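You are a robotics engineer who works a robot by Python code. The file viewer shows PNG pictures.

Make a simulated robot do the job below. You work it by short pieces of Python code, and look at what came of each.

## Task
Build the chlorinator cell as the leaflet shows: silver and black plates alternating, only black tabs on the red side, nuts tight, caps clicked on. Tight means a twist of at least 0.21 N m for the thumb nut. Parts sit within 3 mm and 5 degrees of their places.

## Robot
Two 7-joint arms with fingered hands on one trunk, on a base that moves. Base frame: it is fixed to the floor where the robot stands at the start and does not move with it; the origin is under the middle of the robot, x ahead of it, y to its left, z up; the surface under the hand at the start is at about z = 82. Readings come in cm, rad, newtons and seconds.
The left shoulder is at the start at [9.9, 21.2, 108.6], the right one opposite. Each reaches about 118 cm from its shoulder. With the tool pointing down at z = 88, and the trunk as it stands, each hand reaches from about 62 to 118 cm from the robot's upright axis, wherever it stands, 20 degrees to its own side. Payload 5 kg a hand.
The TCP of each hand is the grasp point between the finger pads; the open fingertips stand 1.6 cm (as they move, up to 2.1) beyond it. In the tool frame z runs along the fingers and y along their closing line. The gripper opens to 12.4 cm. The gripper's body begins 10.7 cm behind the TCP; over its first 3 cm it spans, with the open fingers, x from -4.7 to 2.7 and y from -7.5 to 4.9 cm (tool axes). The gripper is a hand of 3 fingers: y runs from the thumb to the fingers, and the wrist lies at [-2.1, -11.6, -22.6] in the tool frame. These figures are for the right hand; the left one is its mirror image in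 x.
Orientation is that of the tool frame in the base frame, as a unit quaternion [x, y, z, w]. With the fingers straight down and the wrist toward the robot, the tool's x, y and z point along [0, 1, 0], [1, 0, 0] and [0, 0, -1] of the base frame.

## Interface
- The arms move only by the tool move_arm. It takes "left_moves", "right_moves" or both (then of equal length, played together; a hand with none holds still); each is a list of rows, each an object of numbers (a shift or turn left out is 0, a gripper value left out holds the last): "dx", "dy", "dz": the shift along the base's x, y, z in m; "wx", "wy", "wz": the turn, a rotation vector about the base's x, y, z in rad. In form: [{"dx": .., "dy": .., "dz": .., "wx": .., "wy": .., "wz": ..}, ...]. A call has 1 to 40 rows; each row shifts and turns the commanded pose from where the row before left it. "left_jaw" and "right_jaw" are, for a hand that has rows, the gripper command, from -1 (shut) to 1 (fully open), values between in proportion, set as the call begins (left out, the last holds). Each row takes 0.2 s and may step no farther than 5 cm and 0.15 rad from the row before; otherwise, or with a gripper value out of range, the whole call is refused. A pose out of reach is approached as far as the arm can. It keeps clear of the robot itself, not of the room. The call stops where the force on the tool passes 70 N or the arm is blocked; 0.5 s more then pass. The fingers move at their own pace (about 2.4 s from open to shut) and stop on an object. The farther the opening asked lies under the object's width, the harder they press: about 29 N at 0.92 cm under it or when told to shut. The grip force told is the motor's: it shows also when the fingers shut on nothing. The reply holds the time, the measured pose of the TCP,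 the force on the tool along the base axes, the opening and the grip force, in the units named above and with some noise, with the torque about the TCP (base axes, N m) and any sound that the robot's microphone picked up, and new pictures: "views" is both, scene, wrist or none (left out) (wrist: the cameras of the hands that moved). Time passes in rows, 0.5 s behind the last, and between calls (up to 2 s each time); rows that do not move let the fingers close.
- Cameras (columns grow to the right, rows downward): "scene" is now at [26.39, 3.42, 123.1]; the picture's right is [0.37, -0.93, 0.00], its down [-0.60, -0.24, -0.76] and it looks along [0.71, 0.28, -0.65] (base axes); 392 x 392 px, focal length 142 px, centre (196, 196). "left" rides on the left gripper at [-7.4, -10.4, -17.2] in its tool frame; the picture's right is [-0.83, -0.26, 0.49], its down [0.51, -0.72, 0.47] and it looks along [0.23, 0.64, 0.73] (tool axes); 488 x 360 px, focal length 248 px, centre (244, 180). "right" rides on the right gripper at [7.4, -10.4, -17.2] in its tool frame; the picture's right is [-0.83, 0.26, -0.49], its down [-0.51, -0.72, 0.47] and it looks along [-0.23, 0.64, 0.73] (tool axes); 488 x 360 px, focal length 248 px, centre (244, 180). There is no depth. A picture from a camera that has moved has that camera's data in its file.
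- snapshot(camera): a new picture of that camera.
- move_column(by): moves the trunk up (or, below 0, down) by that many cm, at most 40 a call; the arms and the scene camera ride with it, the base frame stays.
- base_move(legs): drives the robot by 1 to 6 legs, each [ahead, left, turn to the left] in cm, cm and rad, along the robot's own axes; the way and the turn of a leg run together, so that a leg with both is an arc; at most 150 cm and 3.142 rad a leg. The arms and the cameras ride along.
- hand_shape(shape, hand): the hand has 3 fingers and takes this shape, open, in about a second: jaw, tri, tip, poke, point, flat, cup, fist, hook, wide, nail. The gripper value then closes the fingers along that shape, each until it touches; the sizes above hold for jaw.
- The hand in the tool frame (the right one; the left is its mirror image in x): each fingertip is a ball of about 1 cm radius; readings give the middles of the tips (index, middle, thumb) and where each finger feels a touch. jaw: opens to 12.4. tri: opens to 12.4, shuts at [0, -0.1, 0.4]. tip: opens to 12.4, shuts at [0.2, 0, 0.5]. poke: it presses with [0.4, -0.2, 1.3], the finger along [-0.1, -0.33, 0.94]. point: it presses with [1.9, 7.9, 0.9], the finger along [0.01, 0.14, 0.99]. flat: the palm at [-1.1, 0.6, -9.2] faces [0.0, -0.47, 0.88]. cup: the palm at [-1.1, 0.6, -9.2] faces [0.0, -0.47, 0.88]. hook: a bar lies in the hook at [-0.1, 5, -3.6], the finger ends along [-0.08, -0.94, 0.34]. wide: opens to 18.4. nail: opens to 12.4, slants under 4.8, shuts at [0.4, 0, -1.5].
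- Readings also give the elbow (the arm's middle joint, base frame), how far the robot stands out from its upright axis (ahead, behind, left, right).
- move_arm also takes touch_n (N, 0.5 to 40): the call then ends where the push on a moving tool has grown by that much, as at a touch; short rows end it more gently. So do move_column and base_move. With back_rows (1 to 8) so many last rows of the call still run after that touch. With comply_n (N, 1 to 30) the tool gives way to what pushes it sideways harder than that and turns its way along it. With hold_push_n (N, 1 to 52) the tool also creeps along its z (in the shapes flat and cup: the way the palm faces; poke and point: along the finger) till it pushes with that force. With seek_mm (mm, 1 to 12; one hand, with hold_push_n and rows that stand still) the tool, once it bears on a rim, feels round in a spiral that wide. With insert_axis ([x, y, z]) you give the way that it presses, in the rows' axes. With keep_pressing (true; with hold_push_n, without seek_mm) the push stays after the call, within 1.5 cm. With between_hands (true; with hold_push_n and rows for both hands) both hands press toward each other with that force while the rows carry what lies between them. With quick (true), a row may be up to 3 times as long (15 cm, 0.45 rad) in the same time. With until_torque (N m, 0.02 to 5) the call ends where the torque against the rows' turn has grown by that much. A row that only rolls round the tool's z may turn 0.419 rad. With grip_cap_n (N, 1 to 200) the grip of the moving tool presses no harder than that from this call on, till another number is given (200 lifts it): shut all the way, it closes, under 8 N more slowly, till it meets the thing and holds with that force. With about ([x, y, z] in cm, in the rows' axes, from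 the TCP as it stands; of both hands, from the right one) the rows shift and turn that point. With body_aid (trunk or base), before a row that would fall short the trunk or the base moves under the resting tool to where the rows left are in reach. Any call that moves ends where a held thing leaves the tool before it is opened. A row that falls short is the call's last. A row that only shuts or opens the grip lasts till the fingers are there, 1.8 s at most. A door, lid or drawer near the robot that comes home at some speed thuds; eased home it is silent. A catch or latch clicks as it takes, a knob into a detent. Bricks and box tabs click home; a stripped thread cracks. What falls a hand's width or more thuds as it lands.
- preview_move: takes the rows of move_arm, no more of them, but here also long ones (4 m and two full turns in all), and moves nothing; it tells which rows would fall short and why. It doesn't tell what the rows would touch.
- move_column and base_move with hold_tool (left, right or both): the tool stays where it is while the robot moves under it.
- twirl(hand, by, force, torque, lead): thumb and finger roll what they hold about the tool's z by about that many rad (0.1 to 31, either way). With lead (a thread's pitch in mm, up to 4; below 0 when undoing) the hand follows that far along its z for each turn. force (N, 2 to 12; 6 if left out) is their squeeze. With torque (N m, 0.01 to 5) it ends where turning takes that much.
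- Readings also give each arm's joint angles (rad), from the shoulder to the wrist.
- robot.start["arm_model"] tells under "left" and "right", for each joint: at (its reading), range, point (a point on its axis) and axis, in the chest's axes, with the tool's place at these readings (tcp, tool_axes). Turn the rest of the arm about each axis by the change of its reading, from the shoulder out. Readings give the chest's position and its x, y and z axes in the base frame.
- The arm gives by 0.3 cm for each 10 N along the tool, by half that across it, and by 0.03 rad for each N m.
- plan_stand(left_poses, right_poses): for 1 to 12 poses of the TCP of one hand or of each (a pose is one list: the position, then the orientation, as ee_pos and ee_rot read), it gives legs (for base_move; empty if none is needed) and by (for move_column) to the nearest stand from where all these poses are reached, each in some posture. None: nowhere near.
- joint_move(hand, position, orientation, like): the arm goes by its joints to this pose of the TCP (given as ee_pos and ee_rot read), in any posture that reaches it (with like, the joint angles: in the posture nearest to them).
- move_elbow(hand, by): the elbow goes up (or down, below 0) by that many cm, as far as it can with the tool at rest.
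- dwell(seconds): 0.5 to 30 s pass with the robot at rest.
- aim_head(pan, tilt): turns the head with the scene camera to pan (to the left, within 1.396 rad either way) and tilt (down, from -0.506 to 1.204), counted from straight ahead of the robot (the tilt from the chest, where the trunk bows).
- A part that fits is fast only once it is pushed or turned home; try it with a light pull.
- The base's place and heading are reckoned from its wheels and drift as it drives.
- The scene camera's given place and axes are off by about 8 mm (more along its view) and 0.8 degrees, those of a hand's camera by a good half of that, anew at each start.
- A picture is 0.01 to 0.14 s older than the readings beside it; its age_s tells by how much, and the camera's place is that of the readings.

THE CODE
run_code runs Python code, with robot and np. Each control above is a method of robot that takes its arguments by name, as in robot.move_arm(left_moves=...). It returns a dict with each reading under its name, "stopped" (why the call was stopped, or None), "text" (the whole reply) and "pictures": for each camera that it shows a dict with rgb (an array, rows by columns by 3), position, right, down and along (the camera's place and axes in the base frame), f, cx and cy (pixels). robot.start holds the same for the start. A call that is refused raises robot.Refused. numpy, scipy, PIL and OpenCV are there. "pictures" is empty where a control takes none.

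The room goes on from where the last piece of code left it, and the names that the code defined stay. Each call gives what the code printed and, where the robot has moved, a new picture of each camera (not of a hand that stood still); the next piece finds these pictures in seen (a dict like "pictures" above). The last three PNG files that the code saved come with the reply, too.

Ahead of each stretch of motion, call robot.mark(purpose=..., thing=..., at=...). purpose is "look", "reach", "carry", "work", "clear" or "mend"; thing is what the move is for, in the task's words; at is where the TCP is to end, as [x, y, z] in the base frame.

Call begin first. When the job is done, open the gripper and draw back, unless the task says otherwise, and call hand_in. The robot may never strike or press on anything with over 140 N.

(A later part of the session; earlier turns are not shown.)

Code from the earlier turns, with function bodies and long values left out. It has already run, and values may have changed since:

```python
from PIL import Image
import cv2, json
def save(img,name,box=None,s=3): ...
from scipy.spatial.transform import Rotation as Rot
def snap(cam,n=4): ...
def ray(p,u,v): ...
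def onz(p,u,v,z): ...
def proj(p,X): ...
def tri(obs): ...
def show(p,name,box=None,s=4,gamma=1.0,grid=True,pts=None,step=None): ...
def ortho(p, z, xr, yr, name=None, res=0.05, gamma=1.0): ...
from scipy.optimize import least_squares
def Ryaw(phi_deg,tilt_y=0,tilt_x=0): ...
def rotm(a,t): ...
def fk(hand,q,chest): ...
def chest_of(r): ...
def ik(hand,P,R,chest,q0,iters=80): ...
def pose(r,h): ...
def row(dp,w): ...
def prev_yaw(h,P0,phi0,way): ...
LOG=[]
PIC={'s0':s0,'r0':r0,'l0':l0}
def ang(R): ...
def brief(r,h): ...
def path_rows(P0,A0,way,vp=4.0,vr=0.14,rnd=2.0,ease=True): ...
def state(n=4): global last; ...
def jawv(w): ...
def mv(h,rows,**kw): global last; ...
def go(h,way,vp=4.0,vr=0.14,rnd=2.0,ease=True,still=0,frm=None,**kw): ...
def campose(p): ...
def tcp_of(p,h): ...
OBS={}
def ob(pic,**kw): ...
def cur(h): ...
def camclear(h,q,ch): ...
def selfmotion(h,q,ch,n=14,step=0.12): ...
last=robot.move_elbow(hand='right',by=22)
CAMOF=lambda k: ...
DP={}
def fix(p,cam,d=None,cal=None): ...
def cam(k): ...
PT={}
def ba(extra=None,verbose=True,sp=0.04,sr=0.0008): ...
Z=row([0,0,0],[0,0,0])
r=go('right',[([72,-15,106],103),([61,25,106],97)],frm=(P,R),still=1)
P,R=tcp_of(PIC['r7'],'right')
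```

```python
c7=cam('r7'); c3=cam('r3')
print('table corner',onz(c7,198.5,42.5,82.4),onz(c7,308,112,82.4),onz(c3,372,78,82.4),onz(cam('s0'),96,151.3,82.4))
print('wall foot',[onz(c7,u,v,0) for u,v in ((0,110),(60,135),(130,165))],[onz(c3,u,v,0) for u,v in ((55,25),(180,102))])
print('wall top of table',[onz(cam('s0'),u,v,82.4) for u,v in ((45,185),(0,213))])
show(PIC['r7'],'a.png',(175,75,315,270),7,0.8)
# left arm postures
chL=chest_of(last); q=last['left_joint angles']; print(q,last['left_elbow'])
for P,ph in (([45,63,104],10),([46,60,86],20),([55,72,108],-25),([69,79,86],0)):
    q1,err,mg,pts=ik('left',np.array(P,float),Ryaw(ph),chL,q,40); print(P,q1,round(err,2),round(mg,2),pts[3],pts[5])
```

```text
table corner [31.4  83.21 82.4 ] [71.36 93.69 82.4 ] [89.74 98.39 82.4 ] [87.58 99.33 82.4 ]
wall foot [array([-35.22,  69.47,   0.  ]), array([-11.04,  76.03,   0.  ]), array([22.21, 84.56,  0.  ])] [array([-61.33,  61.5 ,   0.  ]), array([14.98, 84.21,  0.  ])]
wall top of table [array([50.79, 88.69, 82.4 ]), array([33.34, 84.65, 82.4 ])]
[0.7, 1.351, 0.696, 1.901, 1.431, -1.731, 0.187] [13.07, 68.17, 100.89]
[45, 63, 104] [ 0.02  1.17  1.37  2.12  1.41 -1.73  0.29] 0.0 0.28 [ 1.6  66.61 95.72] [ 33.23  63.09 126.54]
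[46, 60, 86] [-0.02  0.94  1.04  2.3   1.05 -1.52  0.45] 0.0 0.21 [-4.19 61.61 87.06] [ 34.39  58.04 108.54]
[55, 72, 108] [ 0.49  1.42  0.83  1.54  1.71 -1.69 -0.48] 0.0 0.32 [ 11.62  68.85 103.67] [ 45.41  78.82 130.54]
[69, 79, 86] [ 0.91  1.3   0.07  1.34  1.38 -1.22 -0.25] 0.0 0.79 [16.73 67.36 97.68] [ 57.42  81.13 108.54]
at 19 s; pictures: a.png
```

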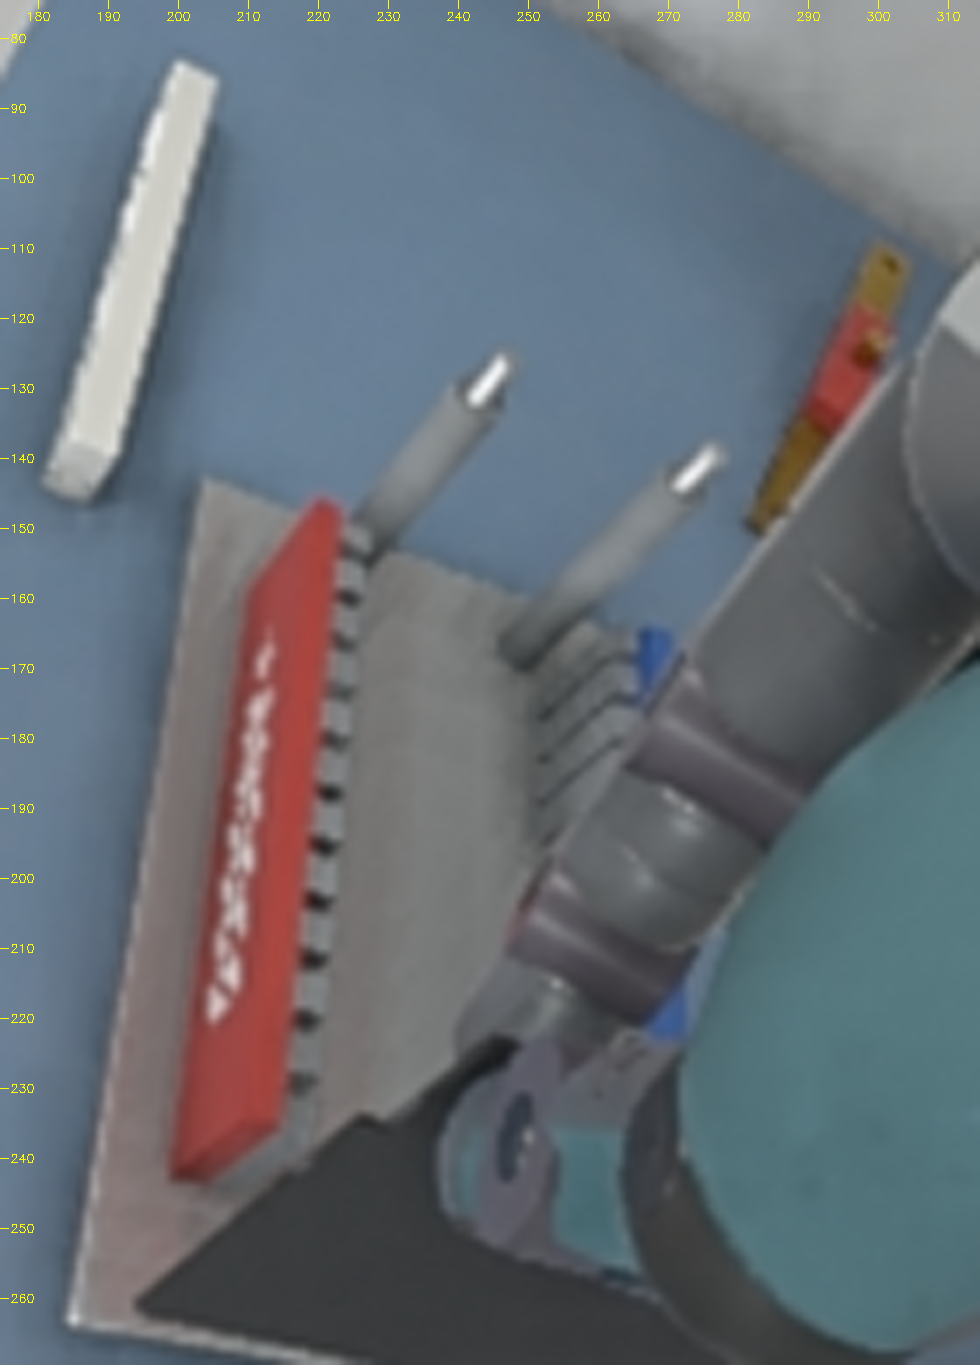

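```python
from scipy.ndimage import map_coordinates, gaussian_filter
from matplotlib.path import Path as MPath
```

```text
Traceback (most recent call last):
  File "code21", line 3, in <module>
    from matplotlib.path import Path as MPath
ModuleNotFoundError: No module named 'matplotlib'
at 19 s; pictures: none, as the robot has not moved
```

```python
from scipy.ndimage import map_coordinates, gaussian_filter
def polymask(polys,grow=0):
    m=np.zeros((360,488),np.uint8)
    for pl in polys: cv2.fillPoly(m,[np.round(np.array(pl)).astype(np.int32)],1)
    if grow: m=cv2.dilate(m,np.ones((2*grow+1,2*grow+1),np.uint8))
    return m>0
HANDM=polymask([[(250,221),(243,229),(237,237),(237,247),(243,253),(258,258),(268,260),(280,271),(295,273),(310,267),(380,236),(420,300),(488,350),(488,130),(340,100),(310,110),(303,125),(280,155),(262,185),(248,208),(241,218)]],1)
def find_edges(c,A,B,sr=2.0,mask=None,pol=0,ch=None,spacing=1.5,trim=1.5,minG=4):
    a,b=proj(c,A),proj(c,B); L=np.linalg.norm(b-a)
    if L<2*trim+0.5: return np.zeros((0,2))
    t=(b-a)/L; n=np.array([-t[1],t[0]]); ss=np.arange(trim,L-trim+1e-6,spacing); off=np.arange(-sr-0.5,sr+0.51,0.125); out=[]
    img=c['rgb']
    for s in ss:
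        p=a+t*s
        if not(3<p[0]<img.shape[1]-4 and 3<p[1]<img.shape[0]-4): continue
        if mask is not None and mask[int(round(p[1])),int(round(p[0]))]: continue
        G=p[None,None]+off[:,None,None]*n+np.array([-0.7,0,0.7])[None,:,None]*t
        pr=np.stack([map_coordinates(c['spl'][k],[G[...,1],G[...,0]],order=3,prefilter=False).mean(1) for k in range(3)],1)
        d=pr[8:]-pr[:-8]; o=off[4:-4]
        if ch is not None: g=d@np.array(ch,float); g=g*pol if pol else np.abs(g)
        elif pol: g=d.mean(1)*pol
        else: g=np.linalg.norm(d,axis=1)/1.732
        i=int(np.argmax(g))
        if i==0 or i==len(g)-1 or g[i]<minG: continue
        w=np.clip(g-0.6*g[i],0,None); lo=i; hi=i
        while lo>0 and w[lo-1]>0: lo-=1
        while hi<len(g)-1 and w[hi+1]>0: hi+=1
        out.append(p+n*(o[lo:hi+1]@w[lo:hi+1]/w[lo:hi+1].sum()))
    return np.array(out).reshape(-1,2)
from scipy.ndimage import spline_filter
def prep(k):
    if 'spl' not in PIC[k]: PIC[k]['spl']=[spline_filter(np.asarray(PIC[k]['rgb'][...,i],float),3) for i in range(3)]
    return cam(k)
def line_res(c,A,B,E):
    a,b=proj(c,A),proj(c,B); t=(b-a)/np.linalg.norm(b-a); return (E-a)@np.array([-t[1],t[0]])
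def edgefit(model,x0,prior=None,srs=(3,2,1.5),sig=0.3,verbose=True):
    # model(x) -> list of (cam,A,B,opts)
    x=np.array(x0,float)
    for sr in srs:
        E=[find_edges(c,A,B,sr=min(sr,o.get('srmax',9)),**{k:v for k,v in o.items() if k!='srmax'}) for c,A,B,o in model(x)]
        def res(x):
            r=[line_res(c,A,B,e)/sig/np.sqrt(max(1,len(e)/8)) for (c,A,B,o),e in zip(model(x),E) if len(e)]
            if prior: r.append(np.atleast_1d(prior(x)))
            return np.concatenate(r)
        r=least_squares(res,x,loss='soft_l1',f_scale=0.7,x_scale='jac'); x=r.x
    sd=np.sqrt(np.diag(np.linalg.pinv(r.jac.T@r.jac)))
    if verbose:
        print('fit',x,'sd',sd)
        print('   edges',[(len(e),round(float(np.median(line_res(c,A,B,e))),2),round(float(np.std(line_res(c,A,B,e))),2)) if len(e) else 0 for (c,A,B,o),e in zip(model(x),E)])
    return x,E
def overlay(c,segs,name,box,s=7,gamma=0.7,E=None):
    show(c,name,box,s,gamma); im=np.array(Image.open(name)); x0,y0=max(box[0],0),max(box[1],0)
    f=lambda q:(int(round((q[0]-x0+0.5)*s*16)),int(round((q[1]-y0+0.5)*s*16)))
    for sg in segs:
        A,B=sg[:2]; cv2.line(im,f(proj(c,A)),f(proj(c,B)),sg[2] if len(sg)>2 else (0,255,0),1,cv2.LINE_AA,4)
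    if E is not None:
        for e in E:
            for q in e: cv2.circle(im,f(q),16,(255,0,255),-1,cv2.LINE_AA,4)
    Image.fromarray(im).save(name)
PL=dict(L=10.0,H=7.0,a=0.5,b=2.9,T=9.4,t=0.15)
def plate_segs(O,Rp,c,D=None,which=('near','bot','far','tabn','tabf','tabt','top','sh')):
    D=D or PL; L,H,a,b,T,t=[D[k] for k in 'LHabTt']
    S_={'near':((0,0),(0,H),(-1,0)),'bot':((0,0),(L,0),(0,-1)),'far':((L,0),(L,H),(1,0)),'tabn':((a,H),(a,T),(-1,0)),'tabf':((b,H),(b,T),(1,0)),'tabt':((a,T),(b,T),(0,1)),'top':((6.2,H),(L,H),(0,1)),'sh':((b,H),(3.9,H),(0,1))}
    cl=Rp.T@(c['position']-O); sgn=np.sign(cl[2]); out=[]
    for k in which:
        p,q,nn=S_[k]; vis=(cl[:2]-np.array(p))@np.array(nn)>0; w=-sgn*t/2 if vis else sgn*t/2
        out.append((O+Rp@np.array([*p,w]),O+Rp@np.array([*q,w])))
    return out
def Rplate(yaw,lean,pitch):
    # u along yaw (deg), v up, n = u x v ; lean about u, pitch about n
    y=np.radians(yaw); u=np.array([np.cos(y),np.sin(y),0]); v=np.array([0,0,1.]); R=np.stack([u,v,np.cross(u,v)],1)
    return R@Rot.from_euler('XZ',[lean,pitch],degrees=True).as_matrix()
for k,pts in (('r7',dict(cNR=(184.3,263.4),cNL=(203.2,142.8),pNL=(246.8,125),pFL=(276.3,138.6),nutB=(339.7,262.5),holeBL=(94.6,326.7),barBLn=(91.3,312.6),barBLf=(108.5,318.6),leafBL=(281.2,271.3))),):
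    ob(k,**pts)
ob('r6',rackNR=(160.3,283.2),earN=(181.6,313),earF=(197.3,319.6),rackFR=(230.2,315.2),screwR=(192.6,308.3),N10=(180.4,255),Ta10=(208.3,230.8),Ta9=(212,218.4),Tb9=(228.3,226.8),Ta8=(222.6,194.3),Tb8=(238,202.8),N6=(209.5,192.6),N7=(203.4,206))
ba()
c3=prep('r3');c4=prep('r4')
HO=polymask([[(232,232),(232,262),(242,268),(270,274),(290,286),(320,280),(400,240),(400,100),(290,130),(243,205),(241,222),(255,228),(262,232)]],1)
def m(x):
    D=dict(PL,L=x[6],H=x[7],a=x[8],b=x[9],T=x[10]); Rp=Rplate(*x[3:6]); out=[]
    for c,wh in ((c3,('near','far','tabn','tabf','tabt','top')),(c4,('near','far','tabn','tabt'))):
        out+=[(c,A,B,dict(mask=HO)) for A,B in plate_segs(x[:3],Rp,c,D,wh)]
    for c in (c3,c4):
        A,B=plate_segs(x[:3],Rp,c,D,('bot',))[0]; out.append((c,A,A+(B-A)*0.16,{}))
    return out
N=PT['N11']; F=PT['F11']
def pr(x):
    D=dict(PL,L=x[6],H=x[7]); Rp=Rplate(*x[3:6]); Fp=x[:3]+Rp@[x[6],x[7],0]
    return np.r_[(proj(cam('r2'),Fp)-OBS['F11']['r2'])/0.3,(proj(cam('r1'),Fp)-OBS['F11']['r1'])/0.4,(proj(cam('r2'),x[:3])-OBS['N11']['r2'])/0.3,x[5]/0.1]
x,E=edgefit(m,[*N,15,-2.5,0,10,6.9,0.5,2.9,9.35],pr,srs=(1.5,1.5,1.2))
overlay(c3,[s[1:3] for s in m(x) if s[0] is c3],'a.png',(165,230,275,300),12,E=[e for s,e in zip(m(x),E) if s[0] is c3])
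```

```text
right [-0.28 -0.08 -0.41] [ 0.14 -0.2   0.28] +- [0.16 0.15 0.22] [0.1  0.1  0.08]
left [0.11 0.09 0.18] [-0.05 -0.44 -0.17] +- [0.25 0.23 0.24] [0.21 0.25 0.19]
scene [ 0.32 -0.39  0.04] [-0.1   0.31 -0.66] +- [0.25 0.32 0.21] [0.25 0.2  0.14]
l0 8 rms 0.1 [ 0. -0. -0.] [ 0.   -0.    0.01] []
r0 10 rms 0.1 [ 0.01 -0.01  0.01] [-0.   -0.01  0.  ] []
r1 33 rms 0.15 [-0.02 -0.01 -0.  ] [-0.01  0.03 -0.01] []
r2 56 rms 0.17 [0.   0.07 0.03] [ 0.05 -0.   -0.  ] []
r3 33 rms 0.3 [-0.04 -0.03 -0.01] [-0.02  0.    0.03] [('N3', [-1.1, -0.4])]
r4 9 rms 0.25 [ 0.01 -0.04 -0.02] [-0.02  0.01 -0.03] []
r6 13 rms 0.3 [0.02 0.05 0.01] [ 0.04 -0.03  0.01] []
r7 9 rms 10.43 [ 0.01 -0.   -0.01] [-0.  0. -0.] [('nutB', [-31.0, -31.6])]
s0 24 rms 0.23 [ 0. -0.  0.] [-0. -0.  0.] []
fit [ 72.8  -24.21  83.05  15.2   -2.44   0.     9.91   6.87   0.32   2.78   9.48] sd [0.01 0.04 0.1  0.29 0.28 0.1  0.05 0.11 0.02 0.03 0.1 ]
   edges [(15, 0.17, 0.07), (18, 0.11, 0.07), (6, 0.14, 0.41), (6, 0.05, 0.33), (13, -0.01, 0.06), (17, 0.1, 0.29), (21, -0.09, 0.3), (12, -0.13, 0.09), (8, -0.06, 0.07), 0, (6, 0.17, 0.08), (8, -0.06, 0.05)]
at 19 s; pictures: a.png
```

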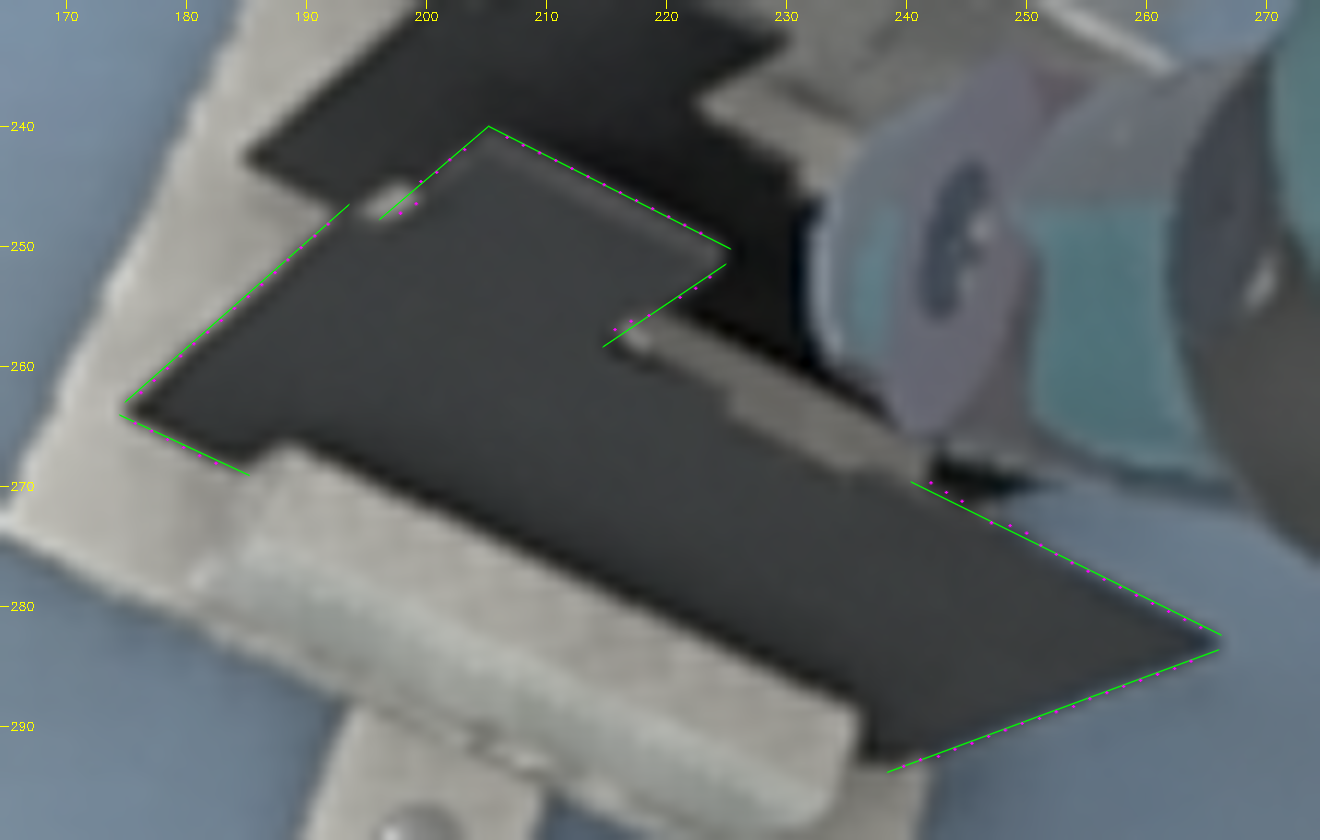

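```python
del OBS['nutB']['r7']; ob('r7',nutC=(339.7,262.5)); ba()
PL.update(L=9.95,H=6.95,a=0.36,b=2.8,T=9.48)
def tcp_true(k,h='right'):
    P,R=tcp_of(PIC[k],h); d=DP.get(k)
    if d is not None:
        c,_=campose(PIC[k]); dR=Rot.from_rotvec(d[3:]).as_matrix(); P=c+d[:3]+dR@(P-c); R=dR@R
    return P,R
def plate_angles(Rp):
    # inverse of Rplate
    M=Rplate(0,0,0).T@Rp; a,b,c=Rot.from_matrix(M).as_euler('YXZ',degrees=True); return np.array([a,b,c])
assert np.allclose(plate_angles(Rplate(30,3,-2)),[30,3,-2])
def fit_held(k,x0,pinch,which=('near','bot','far','tabn'),srs=(3,2,1.5),name='a.png',mask=None,box=(180,205,300,295),opts=None,pitch_sd=3.0):
    # x: grip point (u,v) on the plate, offset along normal, yaw, lean, pitch (base frame)
    c=prep(k); P,R=tcp_true(k); G=P+R@np.array(pinch)
    def po(x):
        Rp=Rplate(*x[3:6]); return G-Rp@np.array([x[0],x[1],x[2]]),Rp
    def m(x): return [(c,A,B,dict(mask=HANDM if mask is None else mask,**(opts or {}))) for A,B in plate_segs(*po(x),c,None,which)]
    x,E=edgefit(m,x0,lambda x:np.r_[(x[0]-x0[0])/0.2,(x[1]-x0[1])/0.15,(x[2]-x0[2])/0.08,(x[5]-x0[5])/pitch_sd],srs=srs)
    O,Rp=po(x); overlay(c,plate_segs(O,Rp,c),name,box,11,E=E)
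    return x,(R.T@(O-P),R.T@Rp)
pinch=[0.2,-0.05,0.4]
c7=prep('r7'); P,R=tcp_true('r7'); G=P+R@np.array(pinch)
def pres(x):
    Rp=Rplate(*x[3:6]); O=G-Rp@x[:3]
    return np.r_[(proj(c7,O)-[193.6,261])/0.4,(proj(c7,O+Rp@[9.95,0,0])-[268,278.3])/0.5,(proj(c7,O+Rp@[0,6.95,0])-[226.5,233.7])/0.5,(x[0]-1.6)/.2,(x[1]-8.4)/.2,x[2]/.1]
x0=least_squares(pres,[1.6,8.4,0,22,0,0]).x; print(x0)
x,HELD=fit_held('r7',[1.6,8.4,0,*x0[3:]],pinch); print(HELD)
```

```text
right [-0.35 -0.17 -0.44] [ 0.01 -0.16  0.2 ] +- [0.17 0.16 0.23] [0.1  0.1  0.08]
left [-0.    0.13  0.35] [-0.23 -0.32 -0.12] +- [0.25 0.23 0.26] [0.22 0.24 0.19]
scene [ 0.27 -0.47  0.  ] [-0.28  0.31 -0.73] +- [0.24 0.32 0.22] [0.25 0.2  0.14]
l0 8 rms 0.22 [ 0.  0. -0.] [0.   0.   0.01] []
r0 10 rms 0.1 [ 0.01 -0.01  0.01] [-0.   -0.01  0.  ] []
r1 33 rms 0.14 [-0.02 -0.01 -0.  ] [-0.01  0.03  0.  ] []
r2 56 rms 0.17 [0.   0.07 0.03] [ 0.05 -0.    0.01] []
r3 33 rms 0.3 [-0.03 -0.02 -0.01] [-0.04  0.01  0.02] [('N3', [-1.2, -0.4])]
r4 9 rms 0.25 [ 0.02 -0.05 -0.03] [-0.02  0.01 -0.03] []
r6 13 rms 0.3 [0.02 0.05 0.01] [ 0.04 -0.02  0.01] []
r7 9 rms 0.25 [ 0.01 -0.01  0.  ] [ 0.   -0.01 -0.02] []
s0 24 rms 0.21 [ 0. -0.  0.] [-0.  0.  0.] []
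[ 1.45  8.23  0.09 21.   -7.18 -3.39]
fit [ 1.46  8.41  0.1  21.27 -7.27 -3.49] sd [0.09 0.15 0.1  0.24 0.7  0.64]
   edges [(26, 0.01, 0.28), (50, -0.09, 0.71), (9, -0.01, 0.06), (12, 0.05, 0.18)]
(array([ 1.92, -1.46,  8.64]), array([[-0.97, -0.03, -0.24],
       [ 0.24,  0.14, -0.96],
       [ 0.07, -0.99, -0.13]]))
at 19 s; pictures: a.png
```

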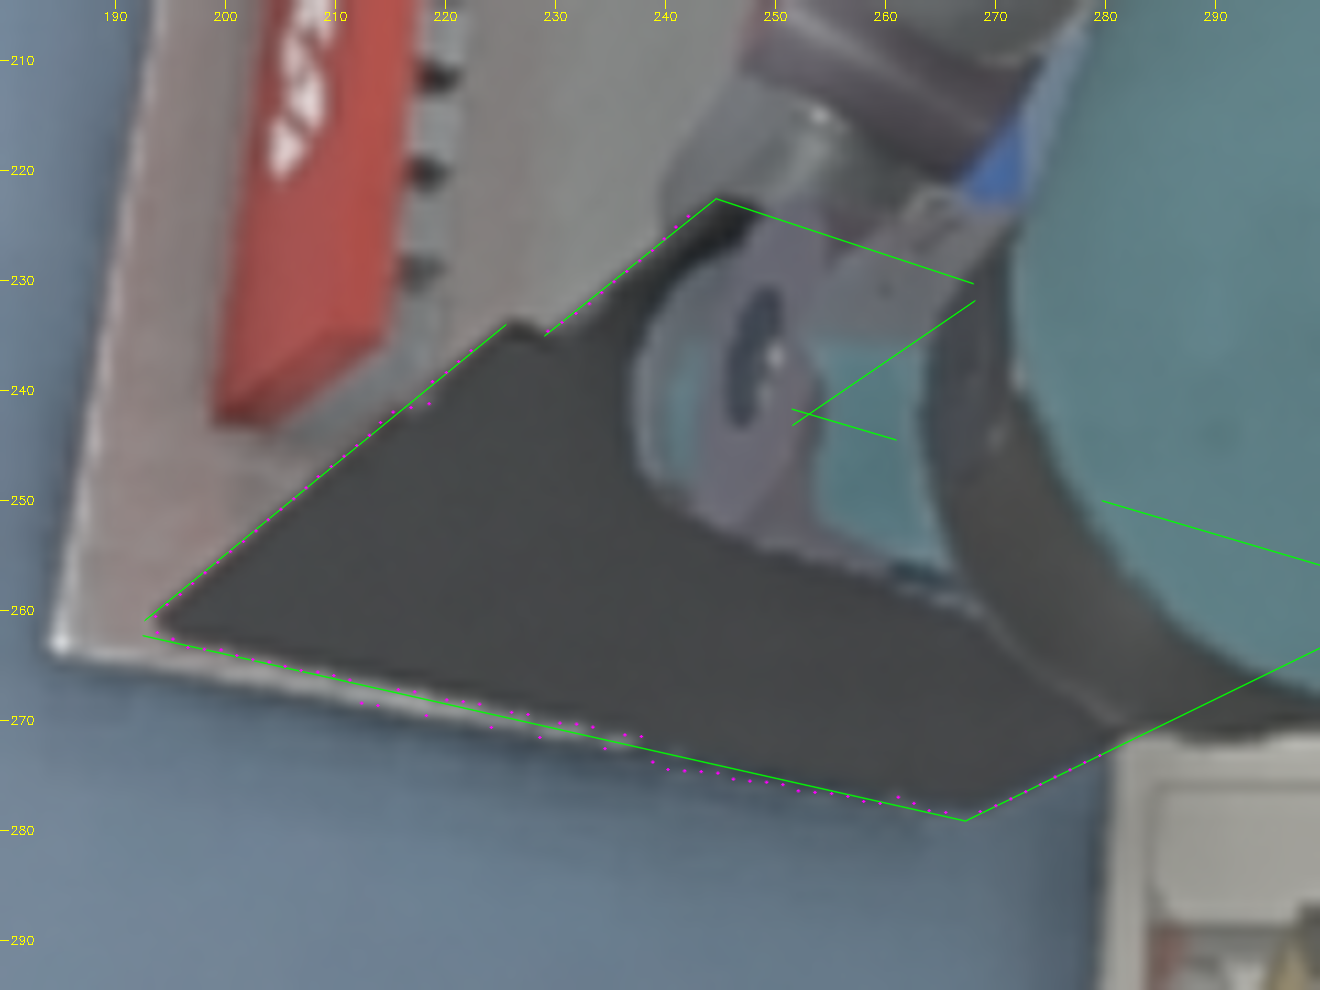

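```python
CP=dict(cx=63.35,cy=42.7,psi=22.4,z0=83.05,bw=7.9,bl=13.0,wi=5.1,wo=6.1,wh=5.0,wl=9.1,ti=4.3,pitch=1.55,pa=3.4,pl=10.6,ph=11.3)
def CW(a,l,z,C=None):
    C=C or CP; p=np.radians(C['psi']); return np.array([C['cx']+a*np.cos(p)-l*np.sin(p),C['cy']+a*np.sin(p)+l*np.cos(p),C['z0']+z])
def toC(X,C=None):
    C=C or CP; p=np.radians(C['psi']); d=np.array(X)-[C['cx'],C['cy'],C['z0']]; return np.array([d[0]*np.cos(p)+d[1]*np.sin(p),-d[0]*np.sin(p)+d[1]*np.cos(p),d[2]])
ob('r7',rTLo=(220.3,145.6),rTLi=(223.5,147.2),rBRo=(198.8,243),rBRi=(204.5,243.5),rTRi=(214.4,235.8),rTRo=(209.3,234.6),bTLi=(265.6,164.2),bTLo=(270.3,164.8),rBLo=(209.8,160))
ob('l0',rTLo=(405.6,248.6),rTLi=(400.2,244),rBLo=(407.5,256.3),bTRo=(405.6,116.2),bTRi=(410.6,118.8))
ob('r3',rTLo=(288,32.2),rTLi=(290.3,33),rBRo=(275,75.3),rBRi=(277.8,77),rTRo=(285.5,60.8),rTRi=(288.6,62.6),bTRo=(320.8,84.5),bTLo=(317.8,53),bTLi=(315.5,52.2))
ob('r2',rBRo=(125.7,49),rBRi=(130.3,49.4),rTRi=(133.3,29.5),rTRo=(128.6,29),bTRo=(182,41))
ob('s0',rTLo=(111.3,191.5),rTRo=(159.8,191.6),rBLo=(116,201.6),rBRo=(161.3,201.6))
for i,uv in enumerate([(217.4,229),(218.3,220.2),(219.2,211.4),(219.8,203),(220.6,195.3),(221.4,187.7),(222.3,180),(223,173),(223.6,166),(224.3,159.8),(225.3,153)]): ob('r7',**{f'rs{i+1}':uv})
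for i,uv in zip(range(11,1,-1),[(402.3,236),(409.7,226.8),(417.5,217.7),(424.8,209),(432.5,200.3),(440.3,191.3),(447.5,182.6),(455,174.2),(462.3,165.6),(470,157.2)]): ob('l0',**{f'rs{i}':uv})
ba()
for k in PT:
    if k[0] in 'cp' or k[:2] in('rT','rB','bT','rs'): print(k,toC(PT[k]))
```

```text
right [-0.32 -0.2  -0.48] [ 0.02 -0.18  0.23] +- [0.16 0.16 0.23] [0.1  0.1  0.08]
left [-0.02  0.14  0.37] [-0.14 -0.28 -0.09] +- [0.24 0.23 0.26] [0.21 0.23 0.17]
scene [ 0.14 -0.34  0.01] [-0.13  0.41 -0.75] +- [0.23 0.31 0.22] [0.24 0.19 0.13]
l0 22 rms 0.16 [ 0.  0. -0.] [ 0. -0.  0.] []
r0 10 rms 0.09 [ 0.   -0.01  0.01] [-0.   -0.01  0.  ] []
r1 33 rms 0.14 [-0.02 -0.01 -0.  ] [-0.02  0.02  0.  ] []
r2 61 rms 0.17 [0.01 0.06 0.03] [ 0.07 -0.    0.01] []
r3 42 rms 0.29 [-0.04 -0.02 -0.01] [-0.04  0.01  0.  ] [('N3', [-1.2, -0.5])]
r4 9 rms 0.25 [ 0.02 -0.05 -0.03] [-0.03  0.01 -0.03] []
r6 13 rms 0.31 [0.02 0.05 0.01] [ 0.04 -0.02  0.01] []
r7 28 rms 0.22 [ 0.   -0.01  0.  ] [ 0.   -0.01 -0.  ] [('nutC', [1.0, 0.0])]
s0 28 rms 0.23 [ 0. -0.  0.] [-0. -0.  0.] []
cNR [ -7.96 -12.99   0.03]
cNL [-8.04 12.88  0.04]
pFR [  3.29 -10.55  11.42]
pNR [ -3.44 -10.53  11.4 ]
pNL [-3.58 10.67 11.34]
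pFL [ 3.28 10.64 11.3 ]
cFR [  7.78 -13.14   0.19]
rTLo [-6.05  9.28  5.  ]
rTLi [-5.3   9.19  5.1 ]
rBRo [-6.14 -9.33  0.32]
rBRi [-5.13 -9.22  0.35]
rTRi [-5.38 -9.51  5.46]
rTRo [-6.27 -9.49  5.38]
bTLi [4.83 8.98 5.05]
bTLo [5.79 9.05 5.31]
rBLo [-6.07  9.01 -0.03]
bTRo [ 5.98 -9.15  5.25]
rs2 [-4.7  -6.37  4.66]
rs3 [-4.69 -4.77  4.7 ]
rs4 [-4.72 -3.17  4.73]
rs5 [-4.7  -1.61  4.72]
rs6 [-4.73 -0.03  4.74]
rs7 [-4.73  1.62  4.78]
rs8 [-4.72  3.22  4.77]
rs9 [-4.76  4.81  4.83]
rs10 [-4.74  6.41  4.72]
rs11 [-4.8   8.05  4.83]
at 19 s; pictures: none, as the robot has not moved
```

```python
def tool_for(O,Rp,H):
    R=Rp@H[1].T; return O-R@H[0],R
def slot_pose(i,h,black=True,da=0,dl=0):
    l=(i-6)*CP['pitch']+dl
    if black: return CW(-PL['L']/2+da,l,h),Rplate(CP['psi'],0,0)
    return CW(PL['L']/2+da,l,h),Rplate(CP['psi']+180,0,0)
CP.update(pitch=1.6,wi=5.15,wo=6.1,wh=5.0,wl=9.25,z0=83.1,cx=63.37,cy=42.68)
def go2(wr,wl,**kw):
    global last
    o={k:kw.pop(k) for k in ('vp','vr','rnd') if k in kw}
    Pr,Rr=cur('right'); Pl,Rl=cur('left')
    a=path_rows(Pr,ang(Rr),wr,**o); b=path_rows(Pl,ang(Rl),wl,**o); d=kw.pop('delay',0); a=[Z]*d+a; n=max(len(a),len(b))+1
    a+=[Z]*(n-len(a)); b+=[Z]*(n-len(b))
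    r=robot.move_arm(right_moves=a,left_moves=b,**kw); last=r; LOG.append(('both',r)); brief(r,'right'); brief(r,'left'); return r
Pt,Rt=tool_for(*slot_pose(10,7.5),HELD); print(Pt,ang(Rt))
P1=Pt+np.array([1.5,-4,0]); P1[2]=105.5
robot.mark(purpose='carry',thing='black plate',at=[float(v) for v in Pt])
r=go2([(P1,ang(Rt)),(Pt,ang(Rt))],[([47,66,102],-15)],left_jaw=jawv(5),rnd=3,vp=3.5)
print(r['right_elbow'],r['left_elbow'],r['right_joint angles'],r['right_fingertips'])
PIC['r8']=snap('right',5); PIC['l1']=snap('left',5)
show(PIC['r8'],'a.png',(140,170,330,360),7,0.7); show(PIC['l1'],'b.png',(240,0,488,260),5,0.8)
P,R=tcp_of(PIC['r8'],'right'); print(P,ang(R))
```

```text
[57.9  47.18 99.42] [98.23 -1.95 -7.94]
t=21.5 right P=[57.84 47.29 99.51] ang=[98.02 -2.05 -7.9 ] F=[ 0.3 -0.2 -2. ] T=[0.02 0.02 0.02] open=0.0 grip=28.8 stop=None
   > left joints allow a turn about the tool's z of: [1.222, -1.396]
   > right joints allow a turn about the tool's z of: [1.222, -0.873]
t=21.5 left P=[ 47.1   66.22 102.27] ang=[-15.11   0.02  -0.16] F=[-0.5 -0.6 -0.6] T=[ 0.   -0.02  0.  ] open=5.05 grip=0.1 stop=None
   > left joints allow a turn about the tool's z of: [1.222, -1.396]
   > right joints allow a turn about the tool's z of: [1.222, -0.873]
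[55.45, -10.9, 120.33] [7.15, 66.13, 91.67] [2.484, -0.145, -1.614, 1.374, 2.023, -0.773, -0.29] [[0.4, 0.68, 0.44], [-1.25, -0.33, -7.13], [0.0, -0.78, 0.36]]
[57.8  47.34 99.53] [97.94 -1.85 -8.06]
at 21 s; pictures: scene, right, left, a.png, b.png
```

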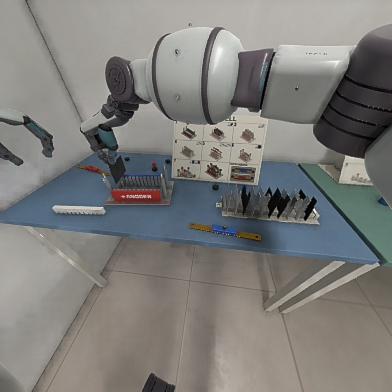

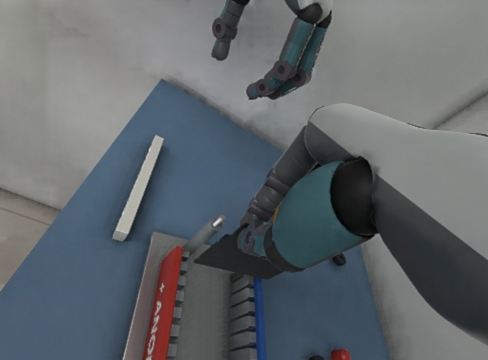

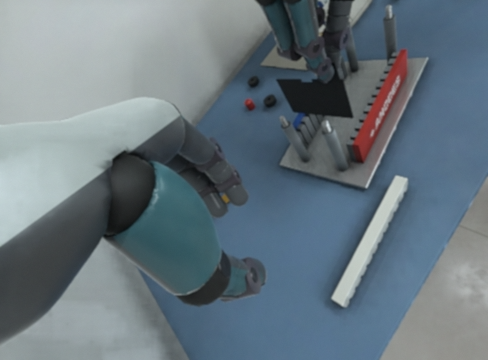

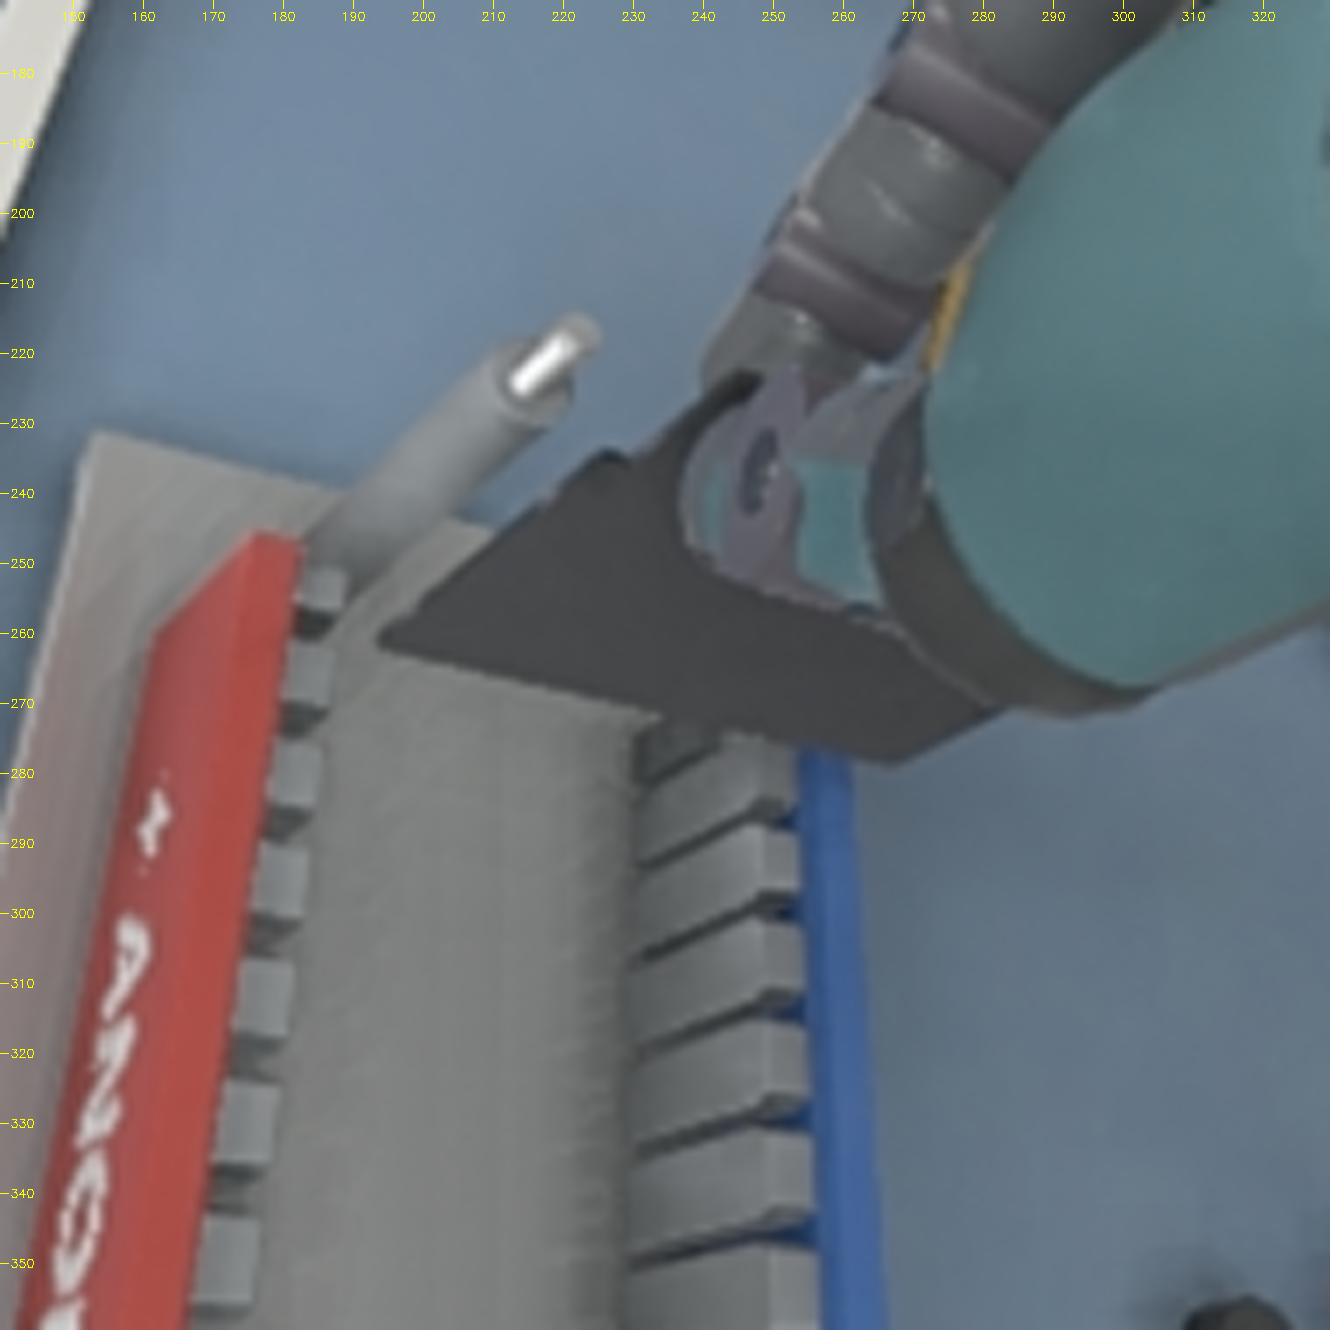

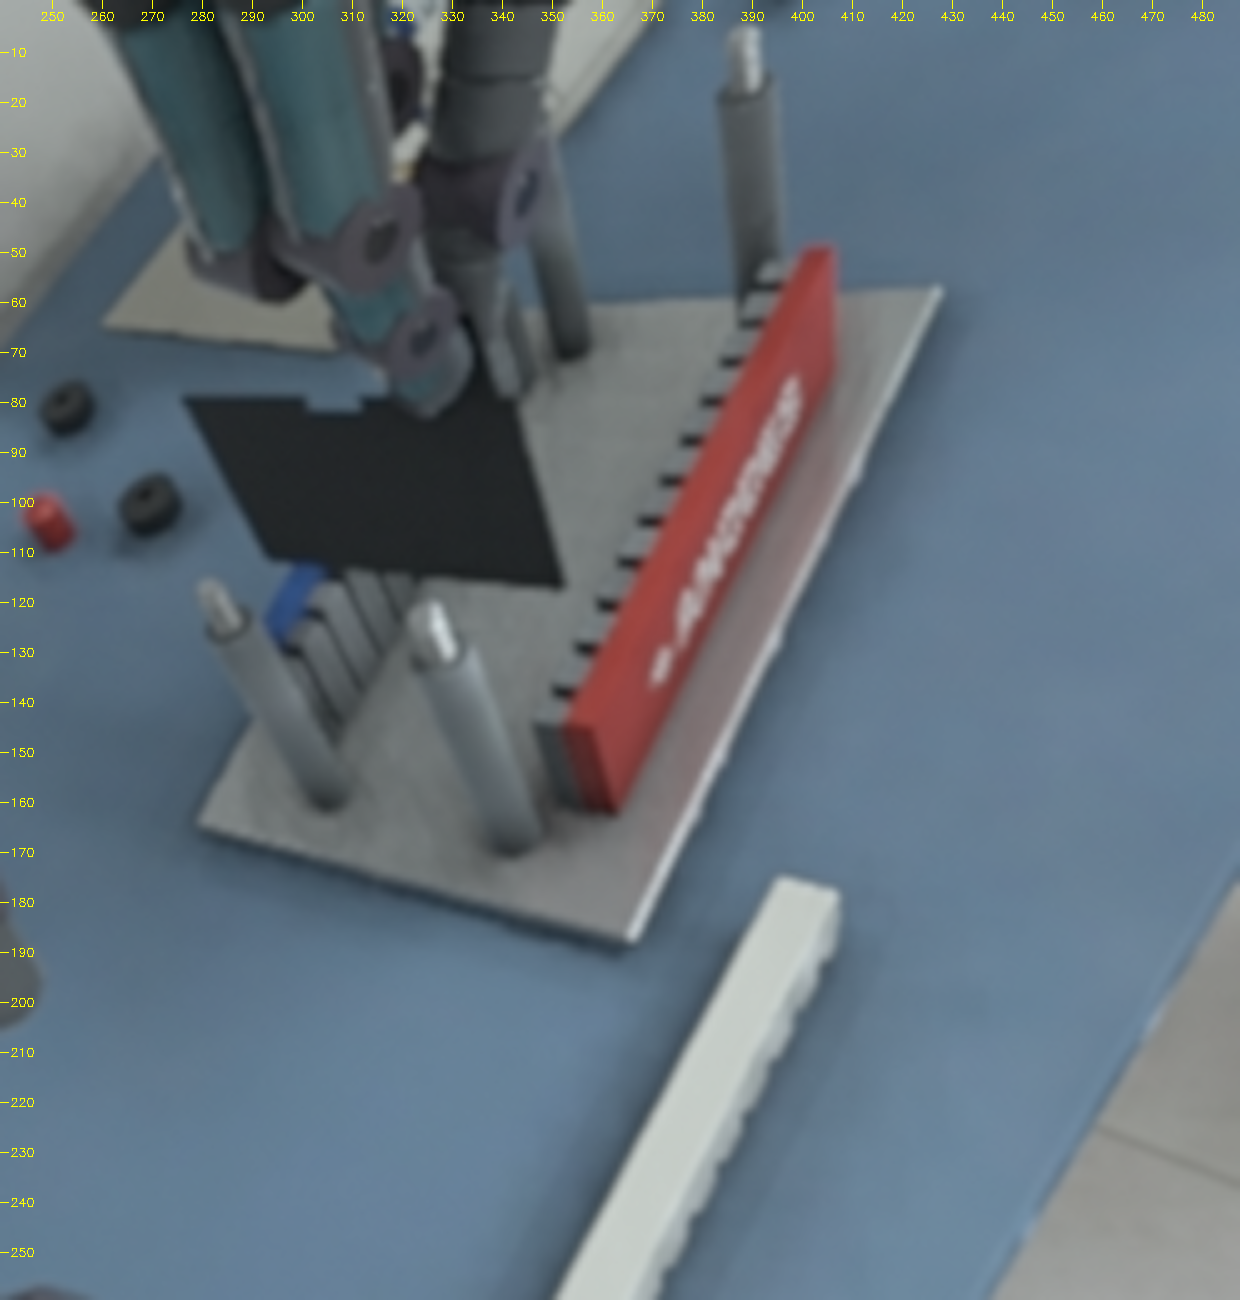

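```python
ob('r8',cNL=(152.4,231),rTLo=(175.6,245.2),rTLi=(183,247),rBLo=(161,260.7),pNL=(222.2,216.8))
ob('l1',cNL=(366,188),cNR=(427.8,57),cFL=(279,164),rTLo=(358.3,144.7),rTLi=(353,144.3),rBLo=(363,162.5),rTRo=(406.3,49),rTRi=(401,49.3),pNL=(324.5,121.5),pFL=(281.3,117),pNR=(388.3,6),nutB=(269,98.6),nutC=(252.4,80))
ob('l0',cFL=(316.6,220.3))
ba()
CP.update(th=5.0,mouth=0.55,ti=4.3)
RED=(1,-0.5,-0.5); BLU=(-0.7,-0.1,0.8)
def cell_segs(C,c,parts):
    W=lambda a,l,z:CW(a,l,z,C); wi,wo,wh,wl,bw,bl=[C[k] for k in('wi','wo','wh','wl','bw','bl')]; out=[]
    for p in parts:
        if p=='rti': out.append((W(-wi,-wl,wh),W(-wi,wl,wh),dict(ch=RED)))
        if p=='rbo': out.append((W(-wo,-wl,0),W(-wo,wl,0),dict(ch=RED)))
        if p=='rto': out.append((W(-wo,-wl,wh),W(-wo,wl,wh),dict(minG=2.5)))
        if p=='rLt': out.append((W(-wo,wl,wh),W(-wi,wl,wh),dict(trim=1,spacing=0.8)))
        if p=='rRt': out.append((W(-wo,-wl,wh),W(-wi,-wl,wh),dict(trim=1,spacing=0.8)))
        if p=='rLv': out.append((W(-wo,wl,0),W(-wo,wl,wh),dict(ch=RED)))
        if p=='rRv': out.append((W(-wo,-wl,0),W(-wo,-wl,wh),dict(ch=RED)))
        if p=='bN': out.append((W(-bw,-bl,0),W(-bw,bl,0),dict(ch=(0.7,0.1,-0.8))))
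        if p=='bL': out.append((W(-bw,bl,0),W(-4.6,bl,0),dict(ch=(0.7,0.1,-0.8))))
        if p=='bLL': out.append((W(-bw,bl,0),W(bw,bl,0),dict()))
        if p=='bR': out.append((W(-bw,-bl,0),W(-4.6,-bl,0),dict(ch=(0.7,0.1,-0.8))))
        if p=='bRR': out.append((W(-3,-bl,0),W(3,-bl,0),dict(ch=(0.7,0.1,-0.8))))
        if p[0]=='B':
            l0_,l1_=[float(v) for v in p[2:].split(':')]; a=wi if p[1]=='i' else wo
            out.append((W(a,l0_,wh),W(a,l1_,wh),dict(ch=BLU) if p[1]=='i' else dict(ch=(-0.3,-0.7,1))))
        if p[0] in 'TU':   # edges of the tooth tops, T red side, U blue side; e.g. T+5:11 = left lip of slots 5..11
            sg=1 if p[1]=='+' else -1; i0,i1=[int(v) for v in p[2:].split(':')]; sa=-1 if p[0]=='T' else 1
            for i in range(i0,i1+1):
                l=(i-6)*C['pitch']+sg*C['mouth']/2
                out.append((W(sa*(wi-0.05),l,C['th']),W(sa*(C['ti']+0.05),l,C['th']),dict(trim=1.2,spacing=1.0,srmax=1.5,ch=(.33,.33,.33))))
    return out
VIEW={'r8':['rti','rbo','rto','rLt','rLv','bN','bL','Bi-1:7.5','Bo-1:7.5','T+6:11','T-6:11','U+5:9'],
      'r7':['rti','rbo','rto','rLv','bN','bL','rRv'],
      'l0':['rti','rbo','rto','rLv','bN','bLL','Bi-9:8','Bo-9:8'],
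      'l1':['rti','rbo','rLv','rRv','rRt','bN','bLL','bR']}
keys=['cx','cy','psi','z0','bw','bl','wi','wo','wh','wl','th','mouth','pitch']
for k in VIEW: prep(k)
pics=list(VIEW)
def m(x):
    C=dict(CP,**dict(zip(keys,x))); out=[]
    for j,k in enumerate(pics):
        c=fix(PIC[k],CAMOF(k),x[len(keys)+6*j:len(keys)+6*j+6])
        out+=[(c,A,B,o) for A,B,o in cell_segs(C,c,VIEW[k])]
    return out
def pr(x):
    d=x[len(keys):].reshape(-1,6); C=dict(zip(keys,x))
    return np.r_[d[:,:3].ravel()/0.05,d[:,3:].ravel()/0.001,(C['pitch']-1.6)/0.005,(C['th']-C['wh'])/0.1,(C['z0']-83.1)/0.1]
x,E=edgefit(m,np.r_[[CP[k] for k in keys],np.zeros(6*len(pics))],pr,srs=(2,1.5,1.5))
print(dict(zip(keys,np.round(x,3))))
M=m(x); xc=x
for k,nm,box in (('r8','a.png',(140,220,290,360)),('l1','b.png',(270,30,440,200))):
    sel=[i for i,s in enumerate(M) if s[0]['rgb'] is PIC[k]['rgb']]
    overlay(M[sel[0]][0],[M[i][1:3] for i in sel],nm,box,8,E=[E[i] for i in sel])
```

```text
right [-0.33 -0.16 -0.52] [ 0.08 -0.2   0.15] +- [0.16 0.15 0.2 ] [0.09 0.08 0.07]
left [0.17 0.07 0.18] [-0.22 -0.37 -0.22] +- [0.18 0.21 0.22] [0.18 0.18 0.12]
scene [ 0.25 -0.38 -0.03] [-0.18  0.32 -0.74] +- [0.22 0.3  0.18] [0.23 0.18 0.12]
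l0 23 rms 0.23 [ 0.01  0.01 -0.  ] [0.02 0.01 0.  ] []
l1 13 rms 0.34 [-0.01 -0.   -0.  ] [-0.02 -0.01  0.01] []
r0 10 rms 0.1 [ 0.   -0.01  0.01] [-0. -0.  0.] []
r1 33 rms 0.14 [-0.02 -0.   -0.  ] [-0.01  0.02  0.01] []
r2 61 rms 0.19 [0.01 0.07 0.03] [ 0.07 -0.01  0.  ] []
r3 42 rms 0.31 [-0.03 -0.02 -0.01] [-0.03  0.01  0.01] [('N3', [-1.2, -0.5])]
r4 9 rms 0.25 [ 0.02 -0.05 -0.03] [-0.02  0.01 -0.03] []
r6 13 rms 0.3 [0.02 0.05 0.01] [ 0.04 -0.02  0.01] []
r7 28 rms 0.27 [-0.04 -0.    0.01] [-0.    0.02  0.01] []
r8 5 rms 0.3 [ 0.04 -0.01 -0.  ] [-0.01 -0.03 -0.01] []
s0 28 rms 0.25 [ 0. -0.  0.] [-0. -0.  0.] []
fit [63.31 42.5  22.6  83.13  8.11 13.07  5.22  6.16  4.85  9.36  4.85  0.61  1.6   0.18 -0.04 -0.01 -0.    0.    0.   -0.04  0.01 -0.02 -0.    0.
  0.    0.    0.01  0.04  0.   -0.   -0.   -0.01  0.01 -0.01 -0.    0.   -0.  ] sd [0.07 0.05 0.07 0.07 0.02 0.03 0.02 0.02 0.04 0.02 0.08 0.01 0.01 0.1  0.06 0.04 0.   0.   0.   0.08 0.05 0.06 0.   0.   0.   0.05 0.04 0.07 0.
 0.   0.   0.05 0.05 0.05 0.   0.   0.  ]
   edges [(72, -0.33, 0.08), (64, -0.02, 0.07), (72, -0.05, 0.21), (8, -0.18, 0.14), (12, 0.3, 0.04), (85, 0.17, 0.21), (15, 0.03, 0.06), 0, (50, 0.12, 0.08), (6, -0.2, 0.08), (6, -0.02, 0.15), (6, -0.0, 0.12), (5, 0.07, 0.08), (5, 0.03, 0.09), (5, 0.18, 0.11), (6, 0.0, 0.07), (6, 0.05, 0.09), (6, 0.04, 0.04), (5, 0.05, 0.11), (5, 0.04, 0.2), (5, -0.24, 0.2), 0, (4, -0.27, 0.33), (4, -0.24, 0.26), (3, 0.05, 0.1), (4, 0.09, 0.07), (59, -0.04, 0.09), (56, 0.04, 0.19), (21, -0.57, 0.63), (9, 0.22, 0.03), (81, -0.05, 0.13), (9, -0.16, 0.03), (4, 0.22, 0.19), (86, 0.07, 0.15), (77, -0.06, 0.35), (28, 0.07, 0.34), (3, -0.37, 0.38), (63, -0.14, 0.15), (72, 0.01, 0.25), (50, -0.72, 0.11), (66, 0.36, 0.05), (70, -0.16, 0.16), (66, 0.05, 0.18), (10, 0.38, 0.28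), (15, -0.14, 0.1), (6, 0.28, 0.1), (81, 0.13, 0.29), (59, -0.18, 0.29), (13, -0.09, 0.08)]
{'cx': np.float64(63.31), 'cy': np.float64(42.501), 'psi': np.float64(22.605), 'z0': np.float64(83.133), 'bw': np.float64(8.109), 'bl': np.float64(13.074), 'wi': np.float64(5.224), 'wo': np.float64(6.157), 'wh': np.float64(4.853), 'wl': np.float64(9.362), 'th': np.float64(4.848), 'mouth': np.float64(0.614), 'pitch': np.float64(1.597)}
at 21 s; pictures: a.png, b.png
```

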